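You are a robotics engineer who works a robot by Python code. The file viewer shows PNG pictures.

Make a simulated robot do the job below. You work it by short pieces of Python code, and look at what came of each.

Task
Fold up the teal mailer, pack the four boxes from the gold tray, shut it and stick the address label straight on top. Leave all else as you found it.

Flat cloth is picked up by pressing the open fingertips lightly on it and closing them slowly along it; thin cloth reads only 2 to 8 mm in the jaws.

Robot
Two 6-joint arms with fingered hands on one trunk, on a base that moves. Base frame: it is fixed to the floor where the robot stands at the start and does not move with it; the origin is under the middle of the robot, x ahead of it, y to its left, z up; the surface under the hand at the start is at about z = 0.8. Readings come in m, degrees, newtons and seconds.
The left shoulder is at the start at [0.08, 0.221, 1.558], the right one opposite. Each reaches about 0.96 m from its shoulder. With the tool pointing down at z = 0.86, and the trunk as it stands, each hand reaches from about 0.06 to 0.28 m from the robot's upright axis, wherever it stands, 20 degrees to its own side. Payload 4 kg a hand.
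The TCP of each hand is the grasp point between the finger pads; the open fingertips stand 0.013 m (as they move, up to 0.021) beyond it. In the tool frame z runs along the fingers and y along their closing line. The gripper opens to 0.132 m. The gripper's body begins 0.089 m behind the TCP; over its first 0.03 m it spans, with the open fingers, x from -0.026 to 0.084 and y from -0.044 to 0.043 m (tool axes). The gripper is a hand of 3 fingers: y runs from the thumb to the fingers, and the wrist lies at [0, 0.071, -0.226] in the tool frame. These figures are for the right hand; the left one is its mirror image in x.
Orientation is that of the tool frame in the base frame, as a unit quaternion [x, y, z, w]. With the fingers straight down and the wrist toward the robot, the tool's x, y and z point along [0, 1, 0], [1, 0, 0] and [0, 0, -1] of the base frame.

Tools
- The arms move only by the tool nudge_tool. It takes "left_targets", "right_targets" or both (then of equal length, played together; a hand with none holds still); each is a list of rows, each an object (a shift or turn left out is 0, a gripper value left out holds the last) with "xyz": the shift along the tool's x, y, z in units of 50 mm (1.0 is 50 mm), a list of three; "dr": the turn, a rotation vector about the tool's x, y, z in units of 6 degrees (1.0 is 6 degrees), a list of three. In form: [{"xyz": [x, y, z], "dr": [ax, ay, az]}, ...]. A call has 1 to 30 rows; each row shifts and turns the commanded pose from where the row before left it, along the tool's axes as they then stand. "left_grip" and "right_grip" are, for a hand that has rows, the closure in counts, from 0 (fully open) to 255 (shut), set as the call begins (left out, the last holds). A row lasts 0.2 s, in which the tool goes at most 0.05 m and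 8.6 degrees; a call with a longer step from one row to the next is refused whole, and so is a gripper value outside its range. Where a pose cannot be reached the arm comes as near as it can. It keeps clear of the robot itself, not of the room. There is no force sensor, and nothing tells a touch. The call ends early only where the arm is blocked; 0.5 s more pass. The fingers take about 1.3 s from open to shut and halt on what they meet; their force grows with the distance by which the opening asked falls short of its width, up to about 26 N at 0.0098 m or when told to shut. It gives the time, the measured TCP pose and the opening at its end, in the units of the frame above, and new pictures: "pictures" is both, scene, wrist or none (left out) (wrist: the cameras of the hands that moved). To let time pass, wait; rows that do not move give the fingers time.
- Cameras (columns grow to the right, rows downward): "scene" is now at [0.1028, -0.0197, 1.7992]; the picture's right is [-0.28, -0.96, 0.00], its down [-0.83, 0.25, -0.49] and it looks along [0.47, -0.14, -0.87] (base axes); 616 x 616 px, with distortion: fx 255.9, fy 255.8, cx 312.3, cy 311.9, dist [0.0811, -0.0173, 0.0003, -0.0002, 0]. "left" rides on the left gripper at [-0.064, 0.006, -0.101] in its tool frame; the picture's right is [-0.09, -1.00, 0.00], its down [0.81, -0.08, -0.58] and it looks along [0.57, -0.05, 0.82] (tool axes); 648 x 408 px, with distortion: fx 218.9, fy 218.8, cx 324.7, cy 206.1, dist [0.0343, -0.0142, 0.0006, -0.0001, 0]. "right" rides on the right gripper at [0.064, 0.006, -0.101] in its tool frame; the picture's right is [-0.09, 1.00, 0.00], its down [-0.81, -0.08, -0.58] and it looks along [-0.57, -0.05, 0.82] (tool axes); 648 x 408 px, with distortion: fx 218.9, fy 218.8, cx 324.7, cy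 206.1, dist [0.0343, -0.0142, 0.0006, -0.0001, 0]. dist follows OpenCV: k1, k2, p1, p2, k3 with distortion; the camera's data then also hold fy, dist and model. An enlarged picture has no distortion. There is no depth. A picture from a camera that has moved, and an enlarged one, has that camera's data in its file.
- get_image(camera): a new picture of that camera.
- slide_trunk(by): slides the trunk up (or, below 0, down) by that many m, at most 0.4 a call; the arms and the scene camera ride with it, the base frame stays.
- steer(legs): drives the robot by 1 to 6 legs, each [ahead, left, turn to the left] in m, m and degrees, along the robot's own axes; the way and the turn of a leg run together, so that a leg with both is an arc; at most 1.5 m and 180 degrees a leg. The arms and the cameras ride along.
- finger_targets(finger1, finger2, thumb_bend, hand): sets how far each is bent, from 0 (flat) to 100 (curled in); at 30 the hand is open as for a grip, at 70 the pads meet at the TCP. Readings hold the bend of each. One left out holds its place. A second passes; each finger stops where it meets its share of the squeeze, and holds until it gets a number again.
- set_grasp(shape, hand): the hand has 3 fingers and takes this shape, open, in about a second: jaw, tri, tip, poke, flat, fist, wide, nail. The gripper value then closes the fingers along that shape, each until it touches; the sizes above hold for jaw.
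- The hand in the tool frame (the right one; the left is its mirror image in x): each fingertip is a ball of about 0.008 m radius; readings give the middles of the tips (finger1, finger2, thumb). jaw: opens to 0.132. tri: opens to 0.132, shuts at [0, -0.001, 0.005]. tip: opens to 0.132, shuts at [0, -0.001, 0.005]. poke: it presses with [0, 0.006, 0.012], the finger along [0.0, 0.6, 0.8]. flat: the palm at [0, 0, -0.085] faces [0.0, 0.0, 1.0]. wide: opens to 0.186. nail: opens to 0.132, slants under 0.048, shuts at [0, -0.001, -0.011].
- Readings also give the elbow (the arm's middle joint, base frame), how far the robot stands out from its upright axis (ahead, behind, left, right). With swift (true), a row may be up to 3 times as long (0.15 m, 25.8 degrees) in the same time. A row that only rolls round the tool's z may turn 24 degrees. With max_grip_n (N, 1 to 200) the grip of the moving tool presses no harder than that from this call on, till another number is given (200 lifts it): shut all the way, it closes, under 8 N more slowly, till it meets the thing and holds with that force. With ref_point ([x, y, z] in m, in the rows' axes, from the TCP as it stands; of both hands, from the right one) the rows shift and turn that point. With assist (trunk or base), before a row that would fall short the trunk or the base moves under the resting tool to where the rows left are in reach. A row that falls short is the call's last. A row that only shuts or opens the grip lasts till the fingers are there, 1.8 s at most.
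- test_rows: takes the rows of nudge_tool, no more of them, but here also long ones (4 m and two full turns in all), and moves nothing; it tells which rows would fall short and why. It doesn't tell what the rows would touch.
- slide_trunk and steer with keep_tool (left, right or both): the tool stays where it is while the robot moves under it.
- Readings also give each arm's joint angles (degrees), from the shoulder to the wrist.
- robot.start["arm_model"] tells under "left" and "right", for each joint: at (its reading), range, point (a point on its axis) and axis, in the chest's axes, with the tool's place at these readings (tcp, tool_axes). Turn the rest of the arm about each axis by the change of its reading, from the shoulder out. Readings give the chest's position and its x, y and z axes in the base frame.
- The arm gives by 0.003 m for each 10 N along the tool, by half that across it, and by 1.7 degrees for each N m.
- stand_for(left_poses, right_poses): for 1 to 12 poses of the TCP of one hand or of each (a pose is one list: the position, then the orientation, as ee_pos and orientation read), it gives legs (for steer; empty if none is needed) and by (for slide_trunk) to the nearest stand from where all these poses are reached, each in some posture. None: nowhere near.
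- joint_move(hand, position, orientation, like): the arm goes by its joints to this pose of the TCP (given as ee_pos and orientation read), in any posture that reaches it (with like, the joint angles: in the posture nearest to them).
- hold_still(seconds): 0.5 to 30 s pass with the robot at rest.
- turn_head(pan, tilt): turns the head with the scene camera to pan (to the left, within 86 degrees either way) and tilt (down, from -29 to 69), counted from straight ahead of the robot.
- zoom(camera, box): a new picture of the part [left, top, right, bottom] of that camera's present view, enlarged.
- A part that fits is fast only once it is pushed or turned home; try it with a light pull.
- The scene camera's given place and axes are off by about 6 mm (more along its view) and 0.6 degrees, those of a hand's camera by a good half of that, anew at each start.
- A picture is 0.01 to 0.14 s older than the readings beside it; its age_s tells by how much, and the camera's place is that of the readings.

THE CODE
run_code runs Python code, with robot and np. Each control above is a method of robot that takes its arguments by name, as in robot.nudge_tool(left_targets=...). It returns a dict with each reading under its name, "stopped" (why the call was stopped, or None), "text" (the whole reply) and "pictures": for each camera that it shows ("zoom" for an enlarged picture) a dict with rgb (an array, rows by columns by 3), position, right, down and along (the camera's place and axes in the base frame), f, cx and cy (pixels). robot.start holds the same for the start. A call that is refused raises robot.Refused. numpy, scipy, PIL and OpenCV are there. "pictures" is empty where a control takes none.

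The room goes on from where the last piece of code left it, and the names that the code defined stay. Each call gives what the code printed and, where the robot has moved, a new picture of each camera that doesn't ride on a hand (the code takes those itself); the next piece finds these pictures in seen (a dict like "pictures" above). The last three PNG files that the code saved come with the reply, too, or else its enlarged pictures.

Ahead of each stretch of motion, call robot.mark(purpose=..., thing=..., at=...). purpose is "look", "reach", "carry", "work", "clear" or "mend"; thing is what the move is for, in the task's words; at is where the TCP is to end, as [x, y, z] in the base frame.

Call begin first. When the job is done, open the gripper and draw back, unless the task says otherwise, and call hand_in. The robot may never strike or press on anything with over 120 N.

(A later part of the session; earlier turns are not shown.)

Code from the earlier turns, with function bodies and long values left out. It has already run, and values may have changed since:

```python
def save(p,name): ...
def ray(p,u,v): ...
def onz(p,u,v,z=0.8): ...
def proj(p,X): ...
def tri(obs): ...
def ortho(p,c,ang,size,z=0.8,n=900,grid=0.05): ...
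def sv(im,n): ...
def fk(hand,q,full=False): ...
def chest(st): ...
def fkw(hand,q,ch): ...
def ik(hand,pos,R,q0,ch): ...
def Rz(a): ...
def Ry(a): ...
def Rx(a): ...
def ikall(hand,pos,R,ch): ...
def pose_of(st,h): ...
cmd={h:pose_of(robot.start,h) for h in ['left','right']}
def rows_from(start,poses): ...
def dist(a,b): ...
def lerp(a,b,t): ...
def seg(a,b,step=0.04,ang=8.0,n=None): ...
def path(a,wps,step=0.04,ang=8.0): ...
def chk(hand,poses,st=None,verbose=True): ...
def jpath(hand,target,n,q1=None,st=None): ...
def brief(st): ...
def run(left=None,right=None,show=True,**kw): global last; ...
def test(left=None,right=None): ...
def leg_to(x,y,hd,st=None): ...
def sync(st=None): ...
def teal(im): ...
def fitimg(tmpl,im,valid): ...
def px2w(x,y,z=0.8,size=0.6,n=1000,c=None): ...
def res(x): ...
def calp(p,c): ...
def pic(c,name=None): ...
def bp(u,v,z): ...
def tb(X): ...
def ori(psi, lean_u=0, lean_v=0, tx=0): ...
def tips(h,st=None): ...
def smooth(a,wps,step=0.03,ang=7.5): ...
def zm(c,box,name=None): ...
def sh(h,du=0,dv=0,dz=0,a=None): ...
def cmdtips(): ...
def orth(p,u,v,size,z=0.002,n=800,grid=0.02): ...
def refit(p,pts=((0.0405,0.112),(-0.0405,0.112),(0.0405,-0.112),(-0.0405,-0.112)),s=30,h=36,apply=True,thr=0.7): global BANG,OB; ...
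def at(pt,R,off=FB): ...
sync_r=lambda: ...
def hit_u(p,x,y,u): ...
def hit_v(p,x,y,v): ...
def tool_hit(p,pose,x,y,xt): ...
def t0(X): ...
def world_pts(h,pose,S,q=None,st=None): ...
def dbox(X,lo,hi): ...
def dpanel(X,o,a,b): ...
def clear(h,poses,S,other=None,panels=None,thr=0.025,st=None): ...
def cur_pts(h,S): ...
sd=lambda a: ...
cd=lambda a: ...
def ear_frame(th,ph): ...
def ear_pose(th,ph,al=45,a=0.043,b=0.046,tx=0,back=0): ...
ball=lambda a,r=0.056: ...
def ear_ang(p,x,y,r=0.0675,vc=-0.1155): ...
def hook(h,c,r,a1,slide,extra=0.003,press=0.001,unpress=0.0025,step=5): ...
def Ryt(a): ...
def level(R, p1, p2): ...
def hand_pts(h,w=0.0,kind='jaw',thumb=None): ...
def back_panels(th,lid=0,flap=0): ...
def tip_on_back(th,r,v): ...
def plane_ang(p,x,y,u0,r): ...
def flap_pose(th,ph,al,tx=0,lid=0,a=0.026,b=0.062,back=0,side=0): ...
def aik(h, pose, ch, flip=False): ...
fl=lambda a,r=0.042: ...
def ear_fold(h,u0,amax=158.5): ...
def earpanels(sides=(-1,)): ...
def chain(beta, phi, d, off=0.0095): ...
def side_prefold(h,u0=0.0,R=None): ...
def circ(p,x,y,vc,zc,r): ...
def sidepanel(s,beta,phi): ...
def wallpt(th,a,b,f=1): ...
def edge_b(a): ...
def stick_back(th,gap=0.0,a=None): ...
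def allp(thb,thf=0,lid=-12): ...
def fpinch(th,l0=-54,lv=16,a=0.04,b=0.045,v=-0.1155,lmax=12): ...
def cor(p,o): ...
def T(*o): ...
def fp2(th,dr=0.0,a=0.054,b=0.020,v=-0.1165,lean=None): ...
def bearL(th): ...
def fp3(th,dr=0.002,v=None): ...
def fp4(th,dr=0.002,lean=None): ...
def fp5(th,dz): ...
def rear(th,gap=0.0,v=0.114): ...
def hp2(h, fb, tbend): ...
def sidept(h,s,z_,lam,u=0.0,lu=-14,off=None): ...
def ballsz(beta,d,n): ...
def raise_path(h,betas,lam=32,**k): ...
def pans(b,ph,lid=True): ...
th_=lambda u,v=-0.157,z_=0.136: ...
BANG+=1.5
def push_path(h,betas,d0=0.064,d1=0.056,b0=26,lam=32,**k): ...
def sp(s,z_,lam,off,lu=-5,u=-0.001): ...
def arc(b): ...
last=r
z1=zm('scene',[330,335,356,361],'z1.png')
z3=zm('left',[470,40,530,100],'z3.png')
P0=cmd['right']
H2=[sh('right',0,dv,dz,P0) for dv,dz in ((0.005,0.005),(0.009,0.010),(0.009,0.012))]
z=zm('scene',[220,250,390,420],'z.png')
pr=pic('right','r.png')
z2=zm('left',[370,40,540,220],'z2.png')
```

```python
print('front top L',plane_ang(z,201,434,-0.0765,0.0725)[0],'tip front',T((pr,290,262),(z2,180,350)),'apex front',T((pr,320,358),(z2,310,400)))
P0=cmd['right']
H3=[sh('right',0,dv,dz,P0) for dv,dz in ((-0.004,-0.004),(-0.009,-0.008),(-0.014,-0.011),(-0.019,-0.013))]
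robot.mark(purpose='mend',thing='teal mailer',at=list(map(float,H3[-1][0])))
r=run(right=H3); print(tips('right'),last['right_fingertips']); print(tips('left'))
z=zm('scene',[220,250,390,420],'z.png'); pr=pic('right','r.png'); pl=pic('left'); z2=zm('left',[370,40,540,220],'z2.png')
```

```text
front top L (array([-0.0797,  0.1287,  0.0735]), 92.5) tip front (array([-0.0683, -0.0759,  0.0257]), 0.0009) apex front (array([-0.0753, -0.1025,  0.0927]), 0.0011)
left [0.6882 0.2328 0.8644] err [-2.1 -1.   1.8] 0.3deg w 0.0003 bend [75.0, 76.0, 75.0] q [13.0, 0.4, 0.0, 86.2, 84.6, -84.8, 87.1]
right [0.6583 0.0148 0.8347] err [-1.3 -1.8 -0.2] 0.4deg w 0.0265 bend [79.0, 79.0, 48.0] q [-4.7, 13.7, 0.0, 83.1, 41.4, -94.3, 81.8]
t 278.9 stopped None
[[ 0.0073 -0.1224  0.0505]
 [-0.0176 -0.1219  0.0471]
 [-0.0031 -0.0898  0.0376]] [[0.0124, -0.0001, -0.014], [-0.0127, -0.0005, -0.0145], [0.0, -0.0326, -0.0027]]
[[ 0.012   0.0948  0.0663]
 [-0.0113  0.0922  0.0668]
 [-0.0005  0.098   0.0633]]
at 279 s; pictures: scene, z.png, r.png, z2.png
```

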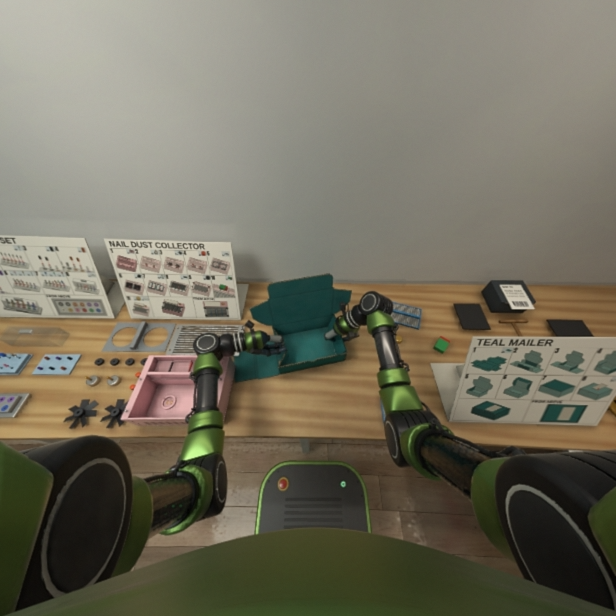

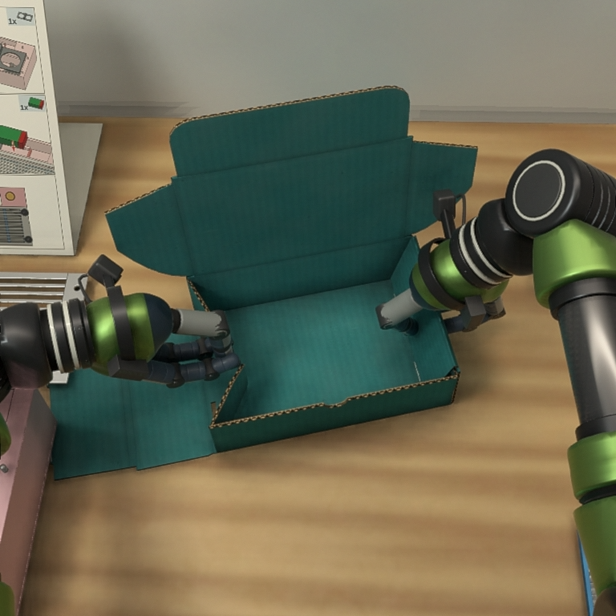

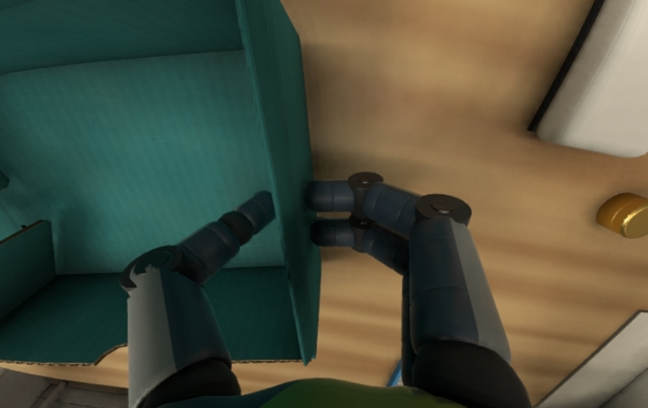

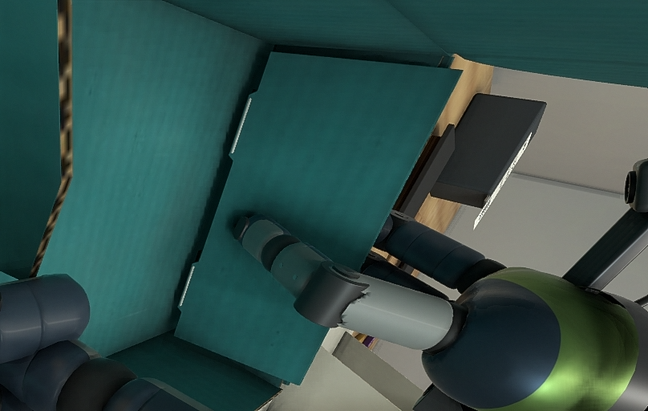

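```python
print('front top L',plane_ang(z,211,425,-0.0765,0.0725)[0],'R',plane_ang(z,458,373,-0.0765,0.0725)[0],'back top L',plane_ang(z,188,277,0.0765,0.0725)[0])
print('bottom corners',tb(onz(z,215,452,0.801)),tb(onz(z,455,403,0.801)))
print('tip front',T((pr,285,265),(z2,175,335)),'apex front',T((pr,309,366),(z2,302,385)),'tip rear',T((pr,244,49),(z2,271,52)))
z1=zm('scene',[330,337,356,363],'z1.png'); z3=zm('left',[220,40,400,330],'z3.png'); z4=zm('scene',[255,325,305,375],'z4.png')
```

```text
front top L (array([-0.0732,  0.1201,  0.0735]), 87.4) R (array([-0.078 , -0.1103,  0.0736]), 91.2) back top L (array([0.0863, 0.116 , 0.0728]), 82.2)
bottom corners [-0.0692  0.1235  0.001 ] [-0.0767 -0.1158  0.001 ]
tip front (array([-0.067 , -0.0855,  0.0151]), 0.0013) apex front (array([-0.0732, -0.1097,  0.0835]), 0.0002) tip rear (array([ 0.0729, -0.0897,  0.0154]), 0.0013)
at 279 s; pictures: z1.png, z3.png, z4.png
```

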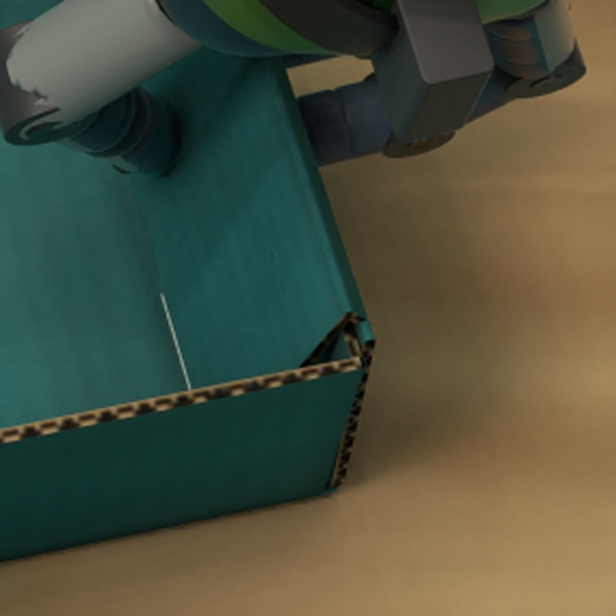

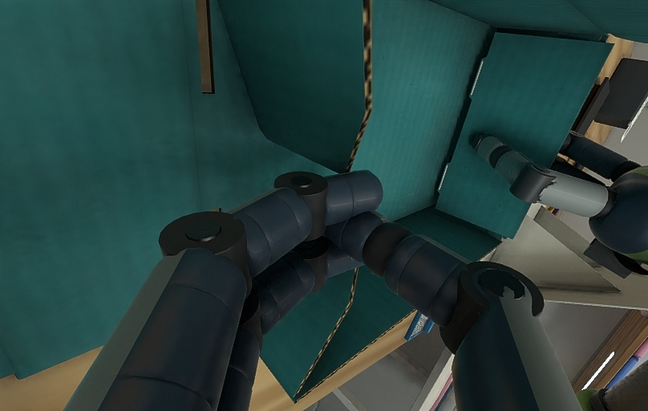

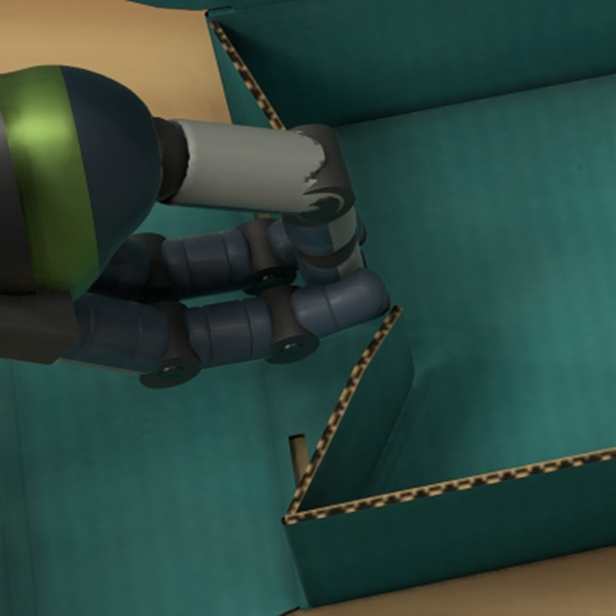

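```python
P0=cmd['right']
H4=[sh('right',0,dv,dz,P0) for dv,dz in ((0,-0.004),(0,-0.008),(0.001,-0.012),(0.002,-0.016))]
robot.mark(purpose='work',thing='right inner wall of the teal mailer',at=list(map(float,H4[-1][0])))
r=run(right=H4); print(tips('right'),last['right_fingertips']); print(tips('left')); print(last['text'][:300])
z=zm('scene',[220,250,390,420],'z.png'); pr=pic('right','r.png'); pl=pic('left'); z2=zm('left',[370,40,540,220],'z2.png'); z1=zm('scene',[330,337,356,363],'z1.png')
```

```text
left [0.6882 0.2321 0.8642] err [-2.1 -1.7  1.6] 0.3deg w 0.0003 bend [75.0, 76.0, 75.0] q [13.0, 0.6, 0.0, 85.9, 84.6, -84.7, 86.9]
right [0.6583 0.0134 0.8261] err [-1.6 -5.2  7.2] 0.8deg w 0.0251 bend [80.0, 80.0, 48.0] q [-4.5, 13.9, 0.0, 81.2, 41.6, -92.9, 80.3]
t 280.2 stopped None
[[ 0.0062 -0.1229  0.0444]
 [-0.0174 -0.1221  0.0396]
 [-0.0036 -0.0962  0.0325]] [[0.0116, -0.0011, -0.0167], [-0.0125, -0.0018, -0.0157], [-0.0001, -0.0277, -0.0062]]
[[ 0.0121  0.0949  0.0656]
 [-0.0112  0.0915  0.0666]
 [-0.0004  0.0973  0.0631]]
time: 280.2
left_ee_pos: [0.6882, 0.2321, 0.8642]
left_orientation: [0.026, 0.926, -0.377, -0.011]
left_grip_width: 0.0003
left_shape: jaw
left_bend: [75.0, 76.0, 75.0]
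left_fingertips: [[-0.0122, -0.003, 0.001], [0.0113, -0.005, 0.0016], [0.0001, 0.001, 0.0005]]
left_joint angles: [13.0, 0.6, 0.0,
at 280 s; pictures: scene, r.png, z2.png, z1.png
```

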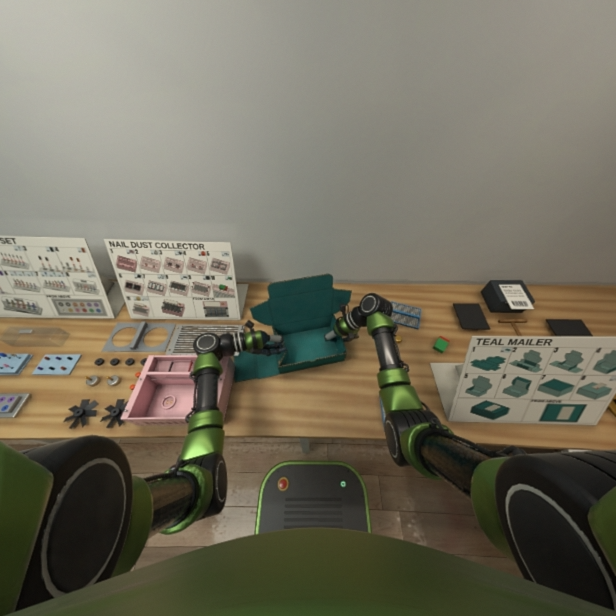

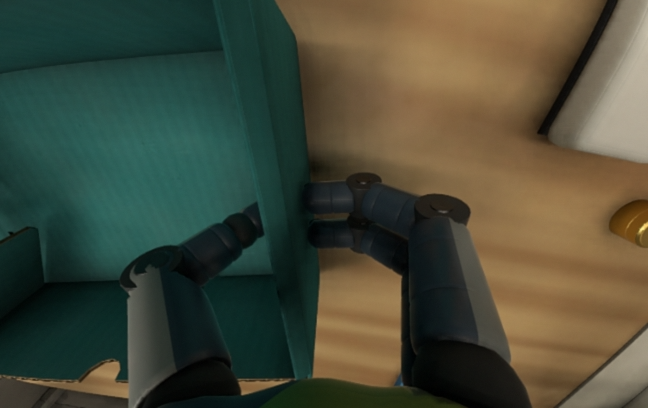

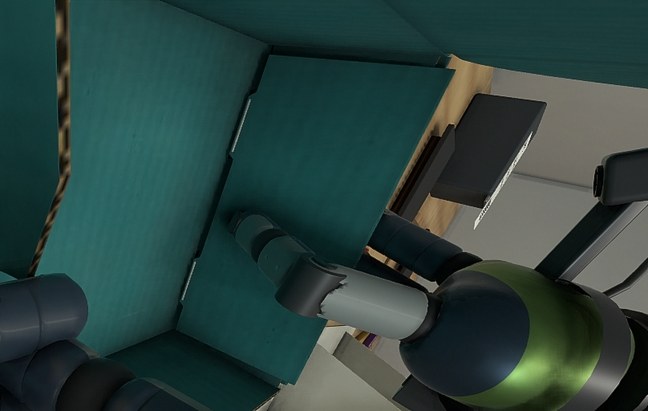

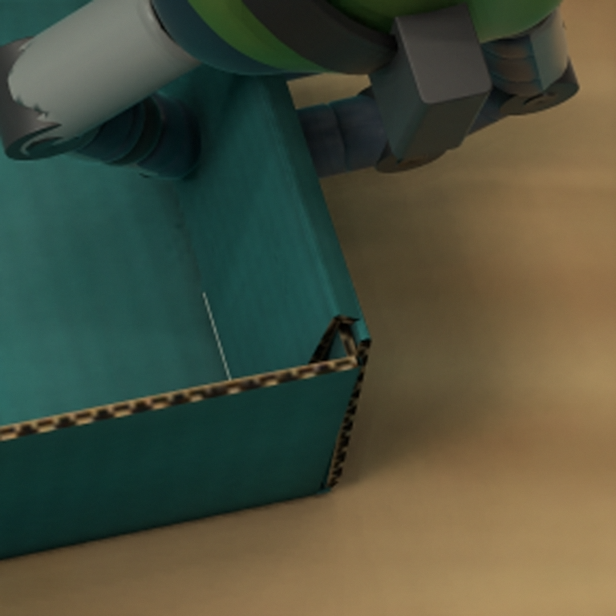

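```python
print('tip front',T((pr,272,273),(z2,177,328)),'apex front',T((z1,340,316),(z2,294,384)),'tip rear',T((pr,223,50),(z2,270,54)))
print('base corner',T((z1,330,490),(z1,330,490)) if False else tb(onz(z1,330,490,0.801)))
z3=zm('left',[400,70,440,125],'z3.png'); z4=zm('left',[390,150,430,205],'z4.png'); z5=zm('right',[180,0,340,300],'z5.png')
```

```text
tip front (array([-0.0613, -0.0818,  0.0178]), 0.0008) apex front (array([-0.0735, -0.1077,  0.0795]), 0.0006) tip rear (array([ 0.0719, -0.0856,  0.017 ]), 0.0008)
base corner [-0.0775 -0.1125  0.001 ]
at 280 s; pictures: z3.png, z4.png, z5.png
```

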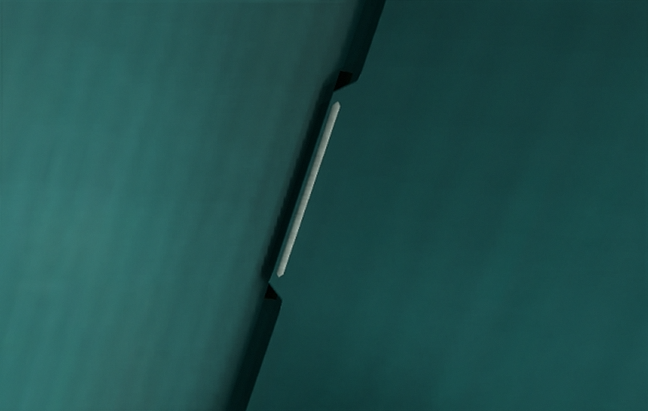

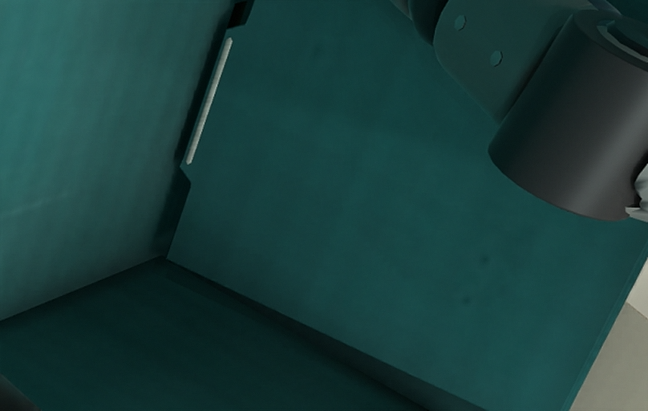

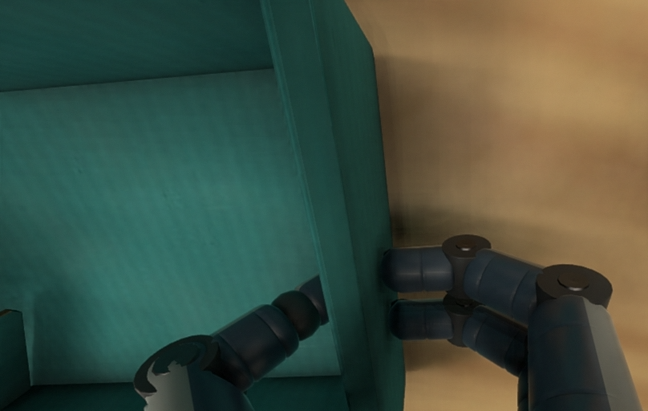

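```python
P0=cmd['right']
H5=[sh('right',0,dv,dz,P0) for dv,dz in ((0,-0.003),(0,-0.006),(0,-0.009))]
r=run(right=H5); print(tips('right'),last['right_fingertips']); print(last['text'][-700:])
pr=pic('right','r.png'); z3=zm('left',[400,70,440,125],'z3.png'); z2=zm('left',[370,40,540,220]); z1=zm('scene',[330,337,356,363],'z1.png')
```

```text
left [0.6883 0.2324 0.8641] err [-2.  -1.4  1.5] 0.3deg w 0.0003 bend [75.0, 76.0, 75.0] q [13.0, 0.5, 0.0, 86.0, 84.6, -84.7, 87.0]
right [0.6595 0.014  0.8166] err [-0.4 -4.6  6.7] 0.8deg w 0.0045 bend [80.0, 80.0, 48.0] q [-4.5, 14.0, 0.0, 79.5, 41.5, -91.7, 79.3]
t 281.4 stopped None
[[ 0.0089 -0.1217  0.0329]
 [-0.0163 -0.1213  0.0301]
 [-0.0031 -0.0978  0.0246]] [[0.0128, -0.0016, -0.0144], [-0.0125, -0.0018, -0.0157], [-0.0005, -0.0253, -0.0079]]
95, 0.014, 0.8166]
right_orientation: [0.995, -0.065, 0.08, -0.001]
right_grip_width: 0.0045
right_shape: nail
right_bend: [80.0, 80.0, 48.0]
right_fingertips: [[0.0128, -0.0016, -0.0144], [-0.0125, -0.0018, -0.0157], [-0.0005, -0.0253, -0.0079]]
right_joint angles: [-4.5, 14.0, 0.0, 79.5, 41.5, -91.7, 79.3]
right_elbow: [0.2854, 0.0454, 1.0559]
right joints allow a turn about the tool's z of: [80.0, -50.0]
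trunk travel left (down, up): [-0.663, 0.177]
robot x, y, heading: [0.1694, 0.3167, -21.1]
stands out: [0.639, 0.29, 0.358, 0.298]
chest position: [0.1691, 0.3155, 1.4108]
chest axes: [[0.9327, -0.3607, -0.001], [0.3607, 0.9327, 0.0004], [0.0008, -0.0008, 1.0]]
head pan, tilt: [0.1, 55.1]
at 281 s; pictures: scene, r.png, z3.png, z1.png
```

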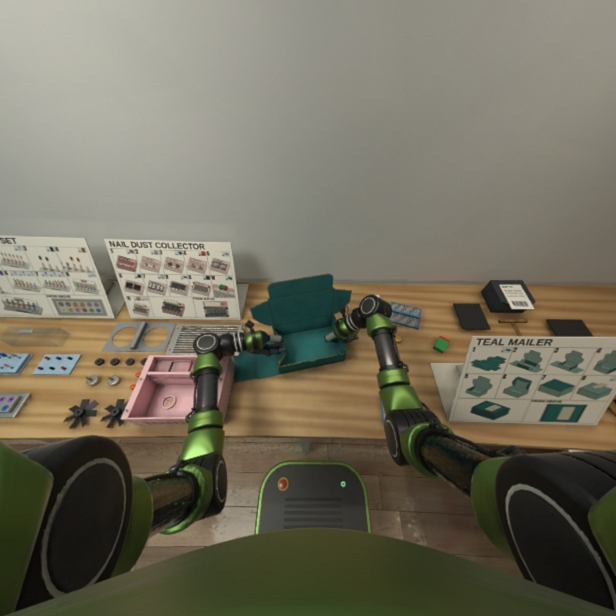

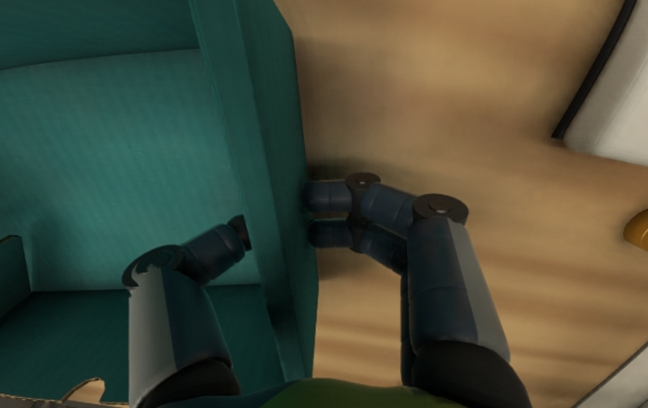

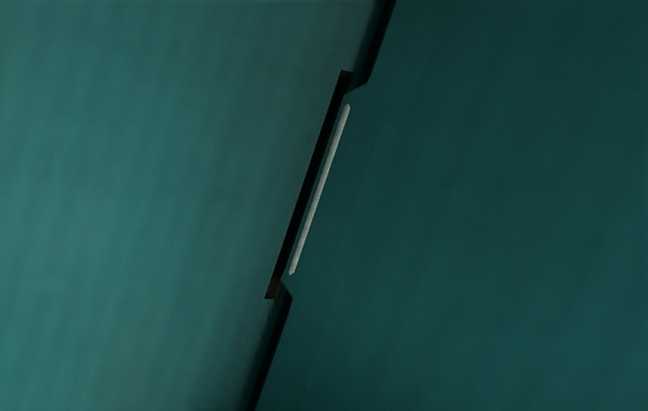

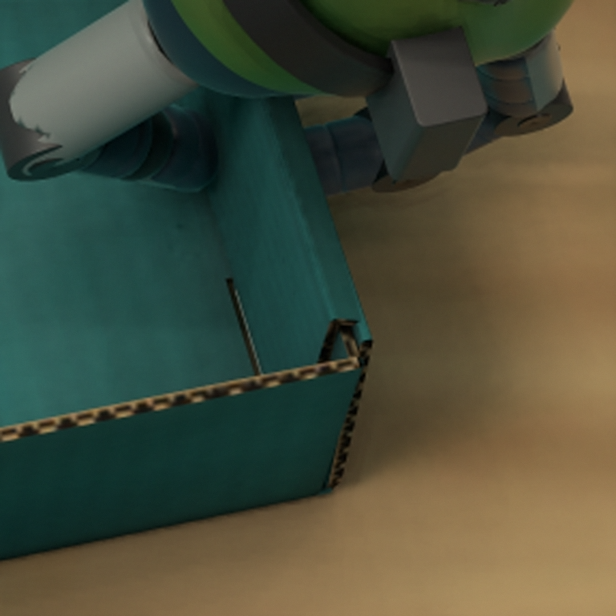

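```python
PP=np.array([0,-0.0135,-0.012]); P0=cmd['right']; piv=P0[0]+P0[1]@PP
def tilt(a,dz,du=0.0):
    Rm=Rz(BANG)@Ry(-a)@Rz(-BANG)@P0[1]; return (piv+Rz(BANG)@np.array([du,0,dz])-Rm@PP,Rm)
H6=[tilt(3,-0.003),tilt(6,-0.005),tilt(9,-0.007),tilt(12,-0.007)]
robot.mark(purpose='work',thing='top of the right side wall (press the tabs home)',at=list(map(float,H6[-1][0])))
r=run(right=H6); print(tips('right'),last['right_fingertips'])
z2=zm('left',[370,40,600,270],'z2.png'); z3=zm('left',[400,70,440,125],'z3.png');  z1=zm('scene',[320,325,370,375],'z1.png')
```

```text
left [0.6875 0.2313 0.8642] err [-2.8 -2.5  1.6] 0.3deg w 0.0003 bend [75.0, 76.0, 75.0] q [13.0, 0.5, 0.0, 86.0, 84.6, -84.7, 87.1]
right [0.6624 0.0135 0.8061] err [ 0.1 -4.8  2.5] 0.8deg w 0.0095 bend [80.0, 81.0, 48.0] q [-3.7, 7.5, 0.0, 84.6, 43.9, -82.7, 70.1]
t 282.9 stopped None
[[ 0.0073 -0.1199  0.0237]
 [-0.0154 -0.1201  0.0161]
 [-0.0032 -0.0986  0.0178]] [[0.0117, -0.0035, -0.0144], [-0.0123, -0.0031, -0.0153], [-0.0004, -0.0247, -0.0124]]
at 283 s; pictures: scene, z2.png, z3.png, z1.png
```

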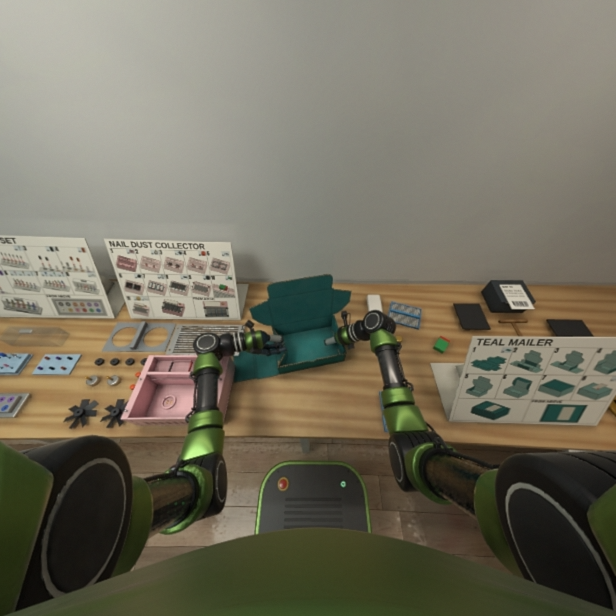

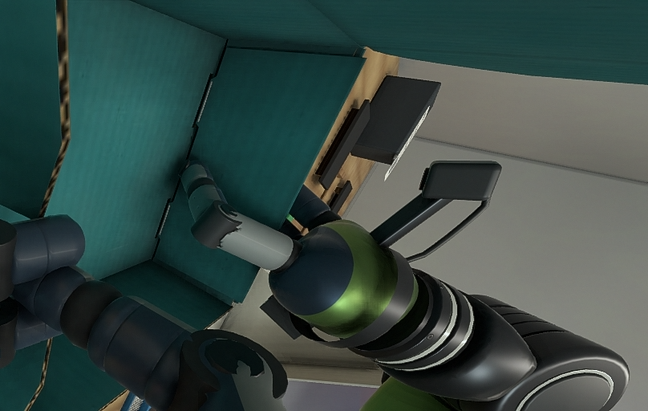

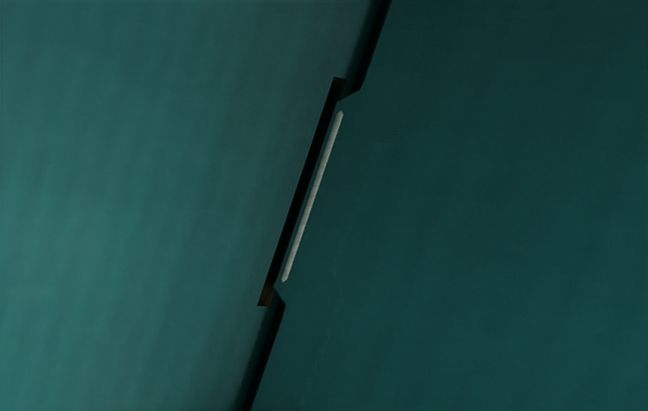

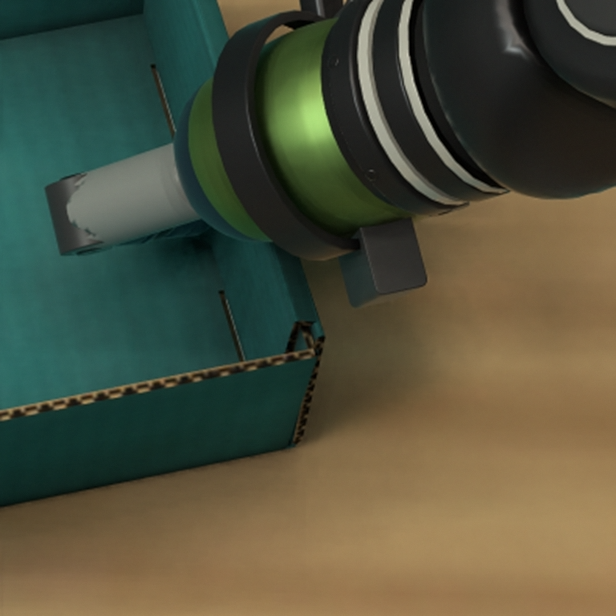

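```python
H7=[tilt(a,-0.007) for a in (16,19,22)]
r=run(right=H7); print(tips('right'),last['right_fingertips'])
z2=zm('left',[370,40,600,270],'z2.png'); z3=zm('left',[400,70,440,125],'z3.png');  z1=zm('left',[410,150,500,240],'z1.png')
```

```text
left [0.6874 0.2314 0.8642] err [-2.9 -2.4  1.6] 0.3deg w 0.0003 bend [75.0, 76.0, 75.0] q [13.0, 0.5, 0.0, 86.1, 84.6, -84.7, 87.0]
right [0.6638 0.0144 0.806 ] err [-0.3 -3.6  1.5] 0.7deg w 0.0088 bend [80.0, 81.0, 48.0] q [-3.1, 2.4, 0.0, 87.9, 47.0, -75.0, 61.6]
t 284.2 stopped None
[[ 0.0063 -0.118   0.0246]
 [-0.0163 -0.1178  0.014 ]
 [-0.0037 -0.0958  0.0163]] [[0.0125, -0.0042, -0.0142], [-0.0124, -0.0043, -0.0165], [-0.0005, -0.0263, -0.0121]]
at 284 s; pictures: scene, z2.png, z3.png, z1.png
```

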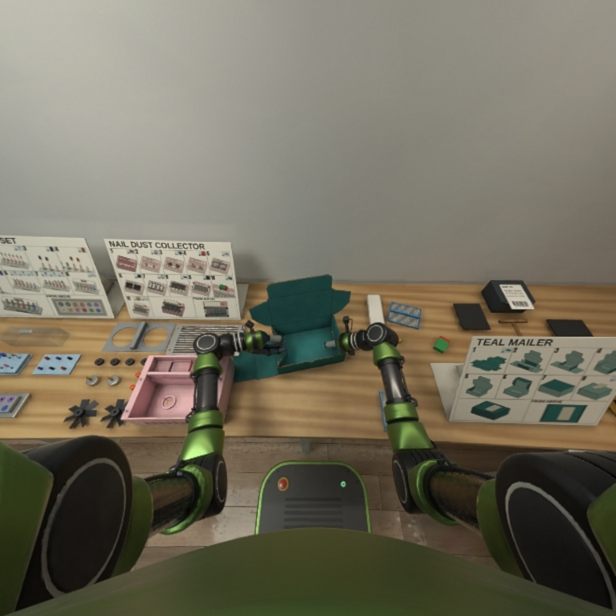

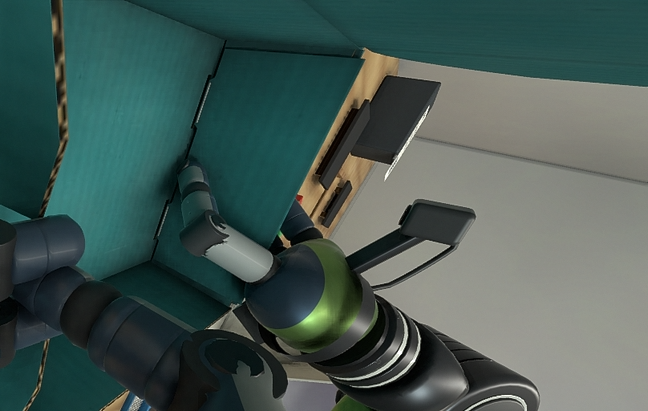

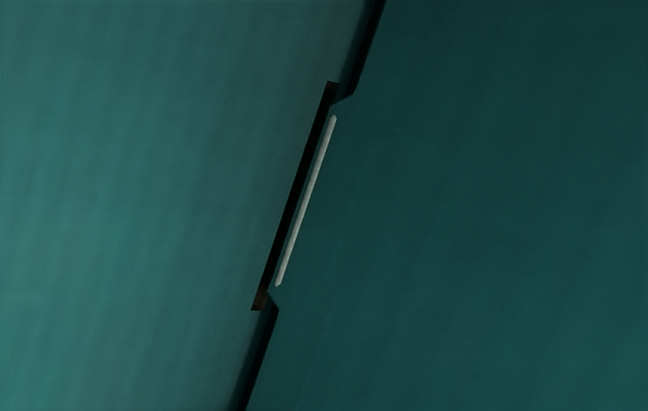

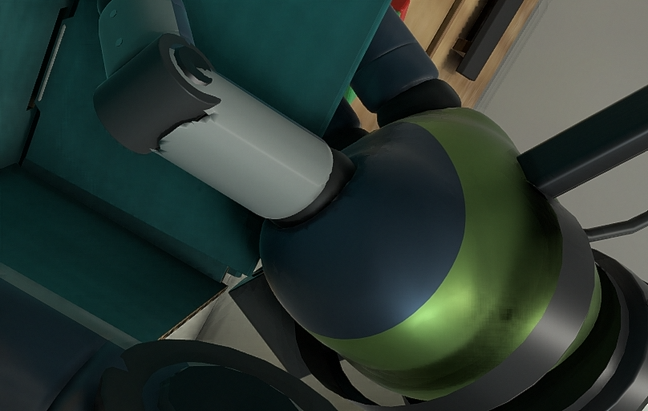

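```python
H8=[sh('right',0,-dv,0,tilt(a,-0.007)) for a,dv in ((24,0.001),(26,0.002),(28,0.003))]
r=run(right=H8); print(tips('right'),last['right_fingertips'])
z2=zm('left',[370,40,600,270],'z2.png'); z3=zm('left',[400,70,440,125],'z3.png');  z1=zm('scene',[320,325,370,375],'z1.png')
```

```text
left [0.6868 0.2312 0.8638] err [-3.5 -2.6  1.2] 0.4deg w 0.0003 bend [75.0, 76.0, 75.0] q [13.0, 0.5, 0.0, 86.0, 84.6, -84.7, 87.0]
right [0.6638 0.0138 0.8072] err [-1.  -1.1  2. ] 1.1deg w 0.0091 bend [81.0, 81.0, 48.0] q [-2.5, 0.1, 0.0, 88.7, 49.7, -70.7, 55.9]
t 285.5 stopped None
[[ 0.004  -0.1191  0.0264]
 [-0.0167 -0.1169  0.0133]
 [-0.0037 -0.0961  0.0163]] [[0.0122, -0.0037, -0.0148], [-0.0123, -0.0057, -0.0164], [-0.0001, -0.0266, -0.0112]]
at 285 s; pictures: scene, z2.png, z3.png, z1.png
```

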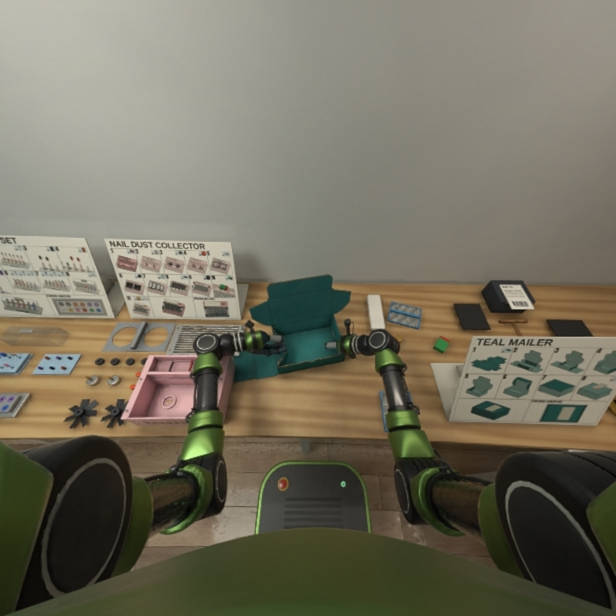

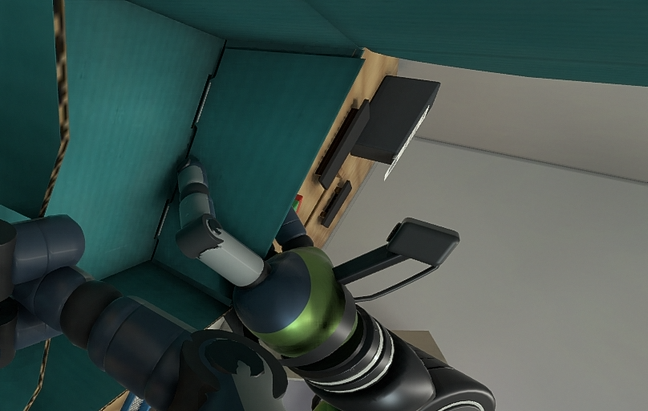

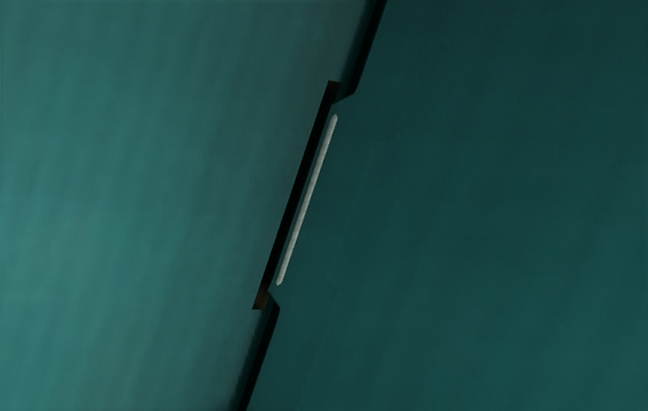

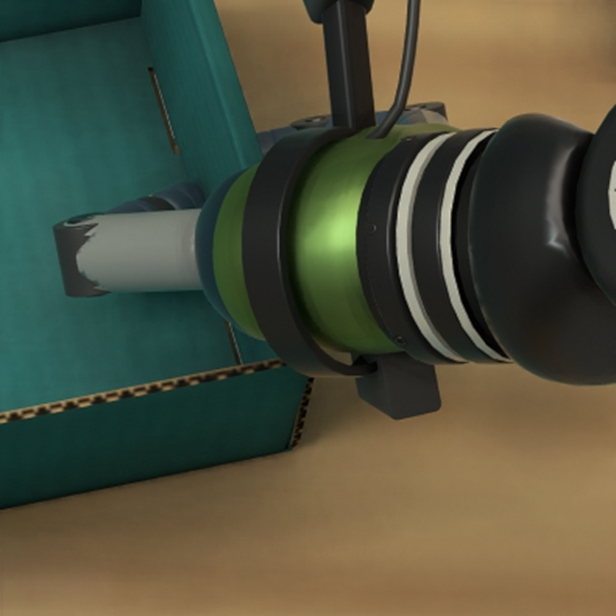

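```python
H9=[sh('right',0,-0.003,0,tilt(a,dz)) for a,dz in ((30,-0.0078),(32,-0.0085))]
r=run(right=H9); print(tips('right'),last['right_fingertips'])
z2=zm('left',[370,40,600,270],'z2.png'); z3=zm('left',[400,70,440,125],'z3.png');  z1=zm('scene',[320,325,370,375],'z1.png')
```

```text
left [0.6867 0.2316 0.8641] err [-3.6 -2.2  1.5] 0.4deg w 0.0003 bend [75.0, 76.0, 75.0] q [13.0, 0.6, 0.0, 85.9, 84.6, -84.7, 87.0]
right [0.6642 0.0135 0.8076] err [-1.2 -1.3  3.4] 2.5deg w 0.0095 bend [81.0, 82.0, 48.0] q [-2.5, -1.2, 0.0, 89.0, 50.9, -67.8, 53.3]
t 286.3 stopped None
[[ 0.0026 -0.1187  0.0272]
 [-0.0169 -0.1175  0.0137]
 [-0.0034 -0.0962  0.0163]] [[0.0117, -0.0042, -0.0157], [-0.012, -0.0051, -0.0174], [-0.0001, -0.0266, -0.0112]]
at 286 s; pictures: scene, z2.png, z3.png, z1.png
```

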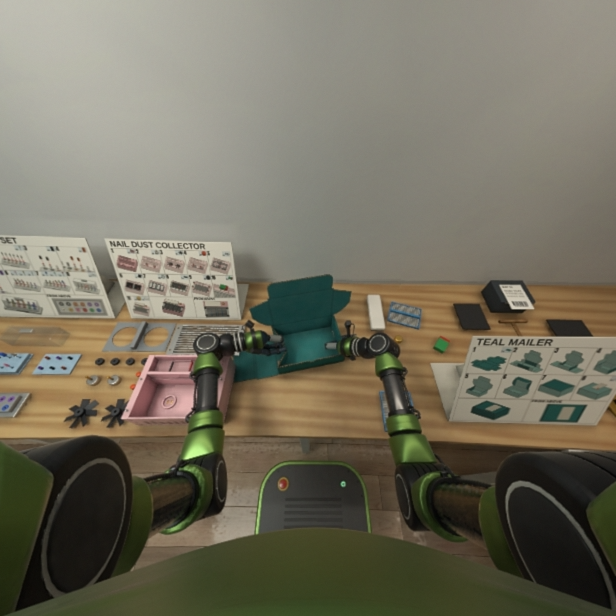

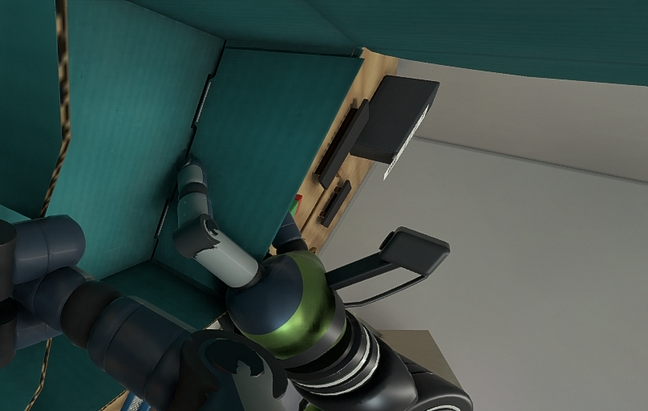

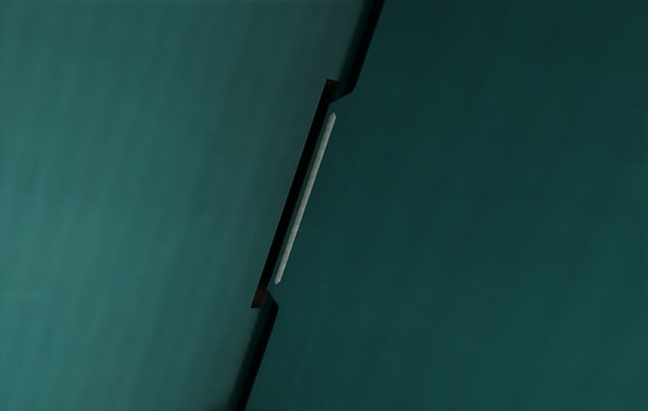

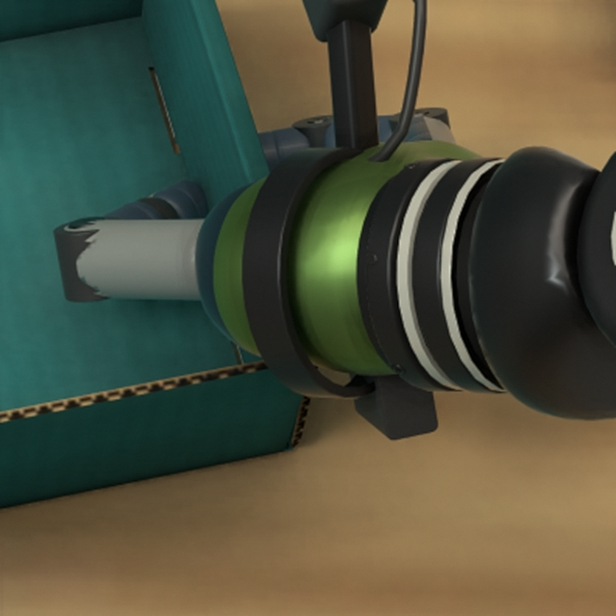

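```python
def tilt2(a,b,dz,dv=-0.003):
    Rm=Rz(BANG)@Ry(-a)@Rx(-b)@Rz(-BANG)@P0[1]; return (piv+Rz(BANG)@np.array([0,dv,dz])-Rm@PP,Rm)
print(tb(tilt2(32,8,-0.0085)[0]+tilt2(32,8,-0.0085)[1]@np.array([0,0,-0.1])),tb(tilt2(32,0,-0.0085)[0]+tilt2(32,0,-0.0085)[1]@np.array([0,0,-0.1])))
H10=[tilt2(a,b,dz) for a,b,dz in ((29,1,-0.007),(27,4,-0.006),(27,8,-0.006),(29,8,-0.007),(31,8,-0.008),(33,8,-0.0085))]
r=run(right=H10,right_grip=255,max_grip_n=8); print(tips('right'),last['right_fingertips'])
z2=zm('left',[370,40,600,270],'z2.png'); z3=zm('left',[400,70,440,125],'z3.png');  z1=zm('scene',[320,325,370,375],'z1.png')
```

```text
[-0.0619 -0.1092  0.0806] [-0.0613 -0.1215  0.0797]
left [0.6868 0.2307 0.8638] err [-3.5 -3.1  1.2] 0.4deg w 0.0003 bend [75.0, 76.0, 75.0] q [13.0, 0.6, 0.0, 85.9, 84.6, -84.7, 87.0]
right [0.6641 0.0107 0.8107] err [-0.2 -2.8  4.7] 3.1deg w 0.0112 bend [81.0, 82.0, 48.0] q [-5.4, -2.5, 0.0, 91.7, 44.5, -63.9, 56.8]
t 288.1 stopped None
[[ 0.0028 -0.1197  0.0298]
 [-0.0154 -0.1181  0.0142]
 [-0.0017 -0.0953  0.0163]] [[0.0117, -0.0042, -0.0157], [-0.0122, -0.0063, -0.0154], [0.0001, -0.0295, -0.0108]]
at 288 s; pictures: scene, z2.png, z3.png, z1.png
```

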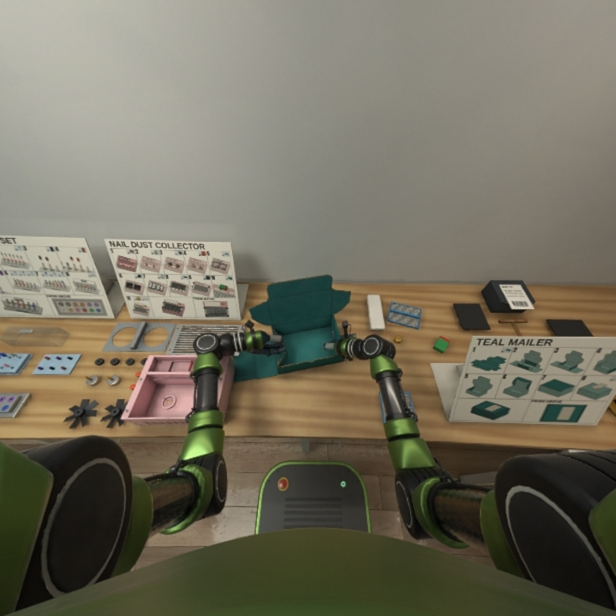

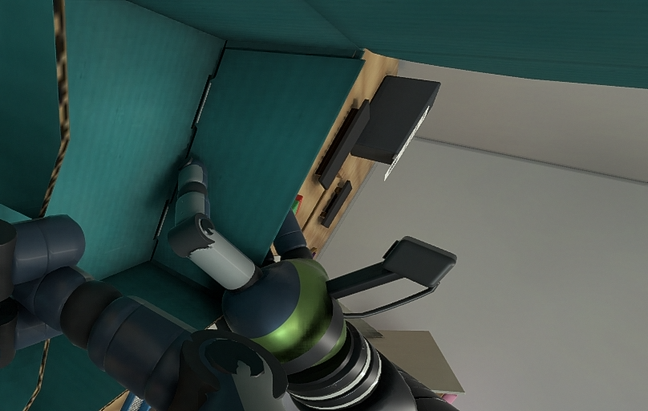

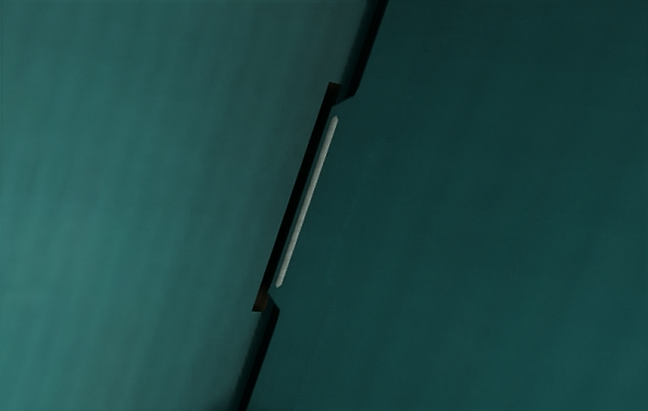

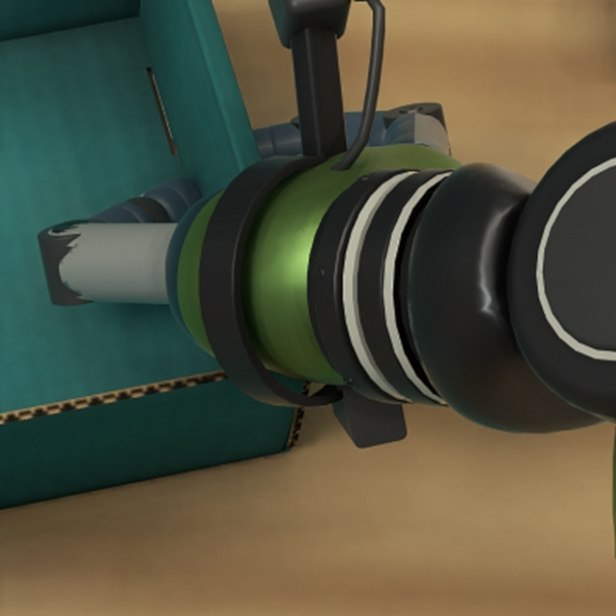

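```python
H11=[tilt2(a,8,dz) for a,dz in ((34,-0.010),(35,-0.0115),(36,-0.013))]
r=run(right=H11); print(tips('right'),last['right_fingertips'])
z2=zm('left',[370,40,600,270],'z2.png'); z3=zm('left',[400,70,440,125],'z3.png');  z1=zm('left',[485,45,520,85],'z1.png')
```

```text
left [0.6879 0.2315 0.863 ] err [-2.4 -2.3  0.4] 0.4deg w 0.0003 bend [75.0, 76.0, 75.0] q [13.0, 0.6, 0.0, 85.8, 84.6, -84.7, 86.9]
right [0.6642 0.01   0.8105] err [-0.5 -3.4  8.6] 4.2deg w 0.0119 bend [80.0, 80.0, 48.0] q [-4.7, -3.1, 0.0, 91.0, 47.3, -62.6, 52.9]
t 289.0 stopped None
[[ 0.0042 -0.1208  0.0277]
 [-0.0145 -0.1214  0.0119]
 [-0.0027 -0.0967  0.0172]] [[0.012, -0.0042, -0.0129], [-0.0125, -0.0041, -0.0136], [0.0004, -0.0288, -0.0119]]
at 290 s; pictures: scene, z2.png, z3.png, z1.png
```

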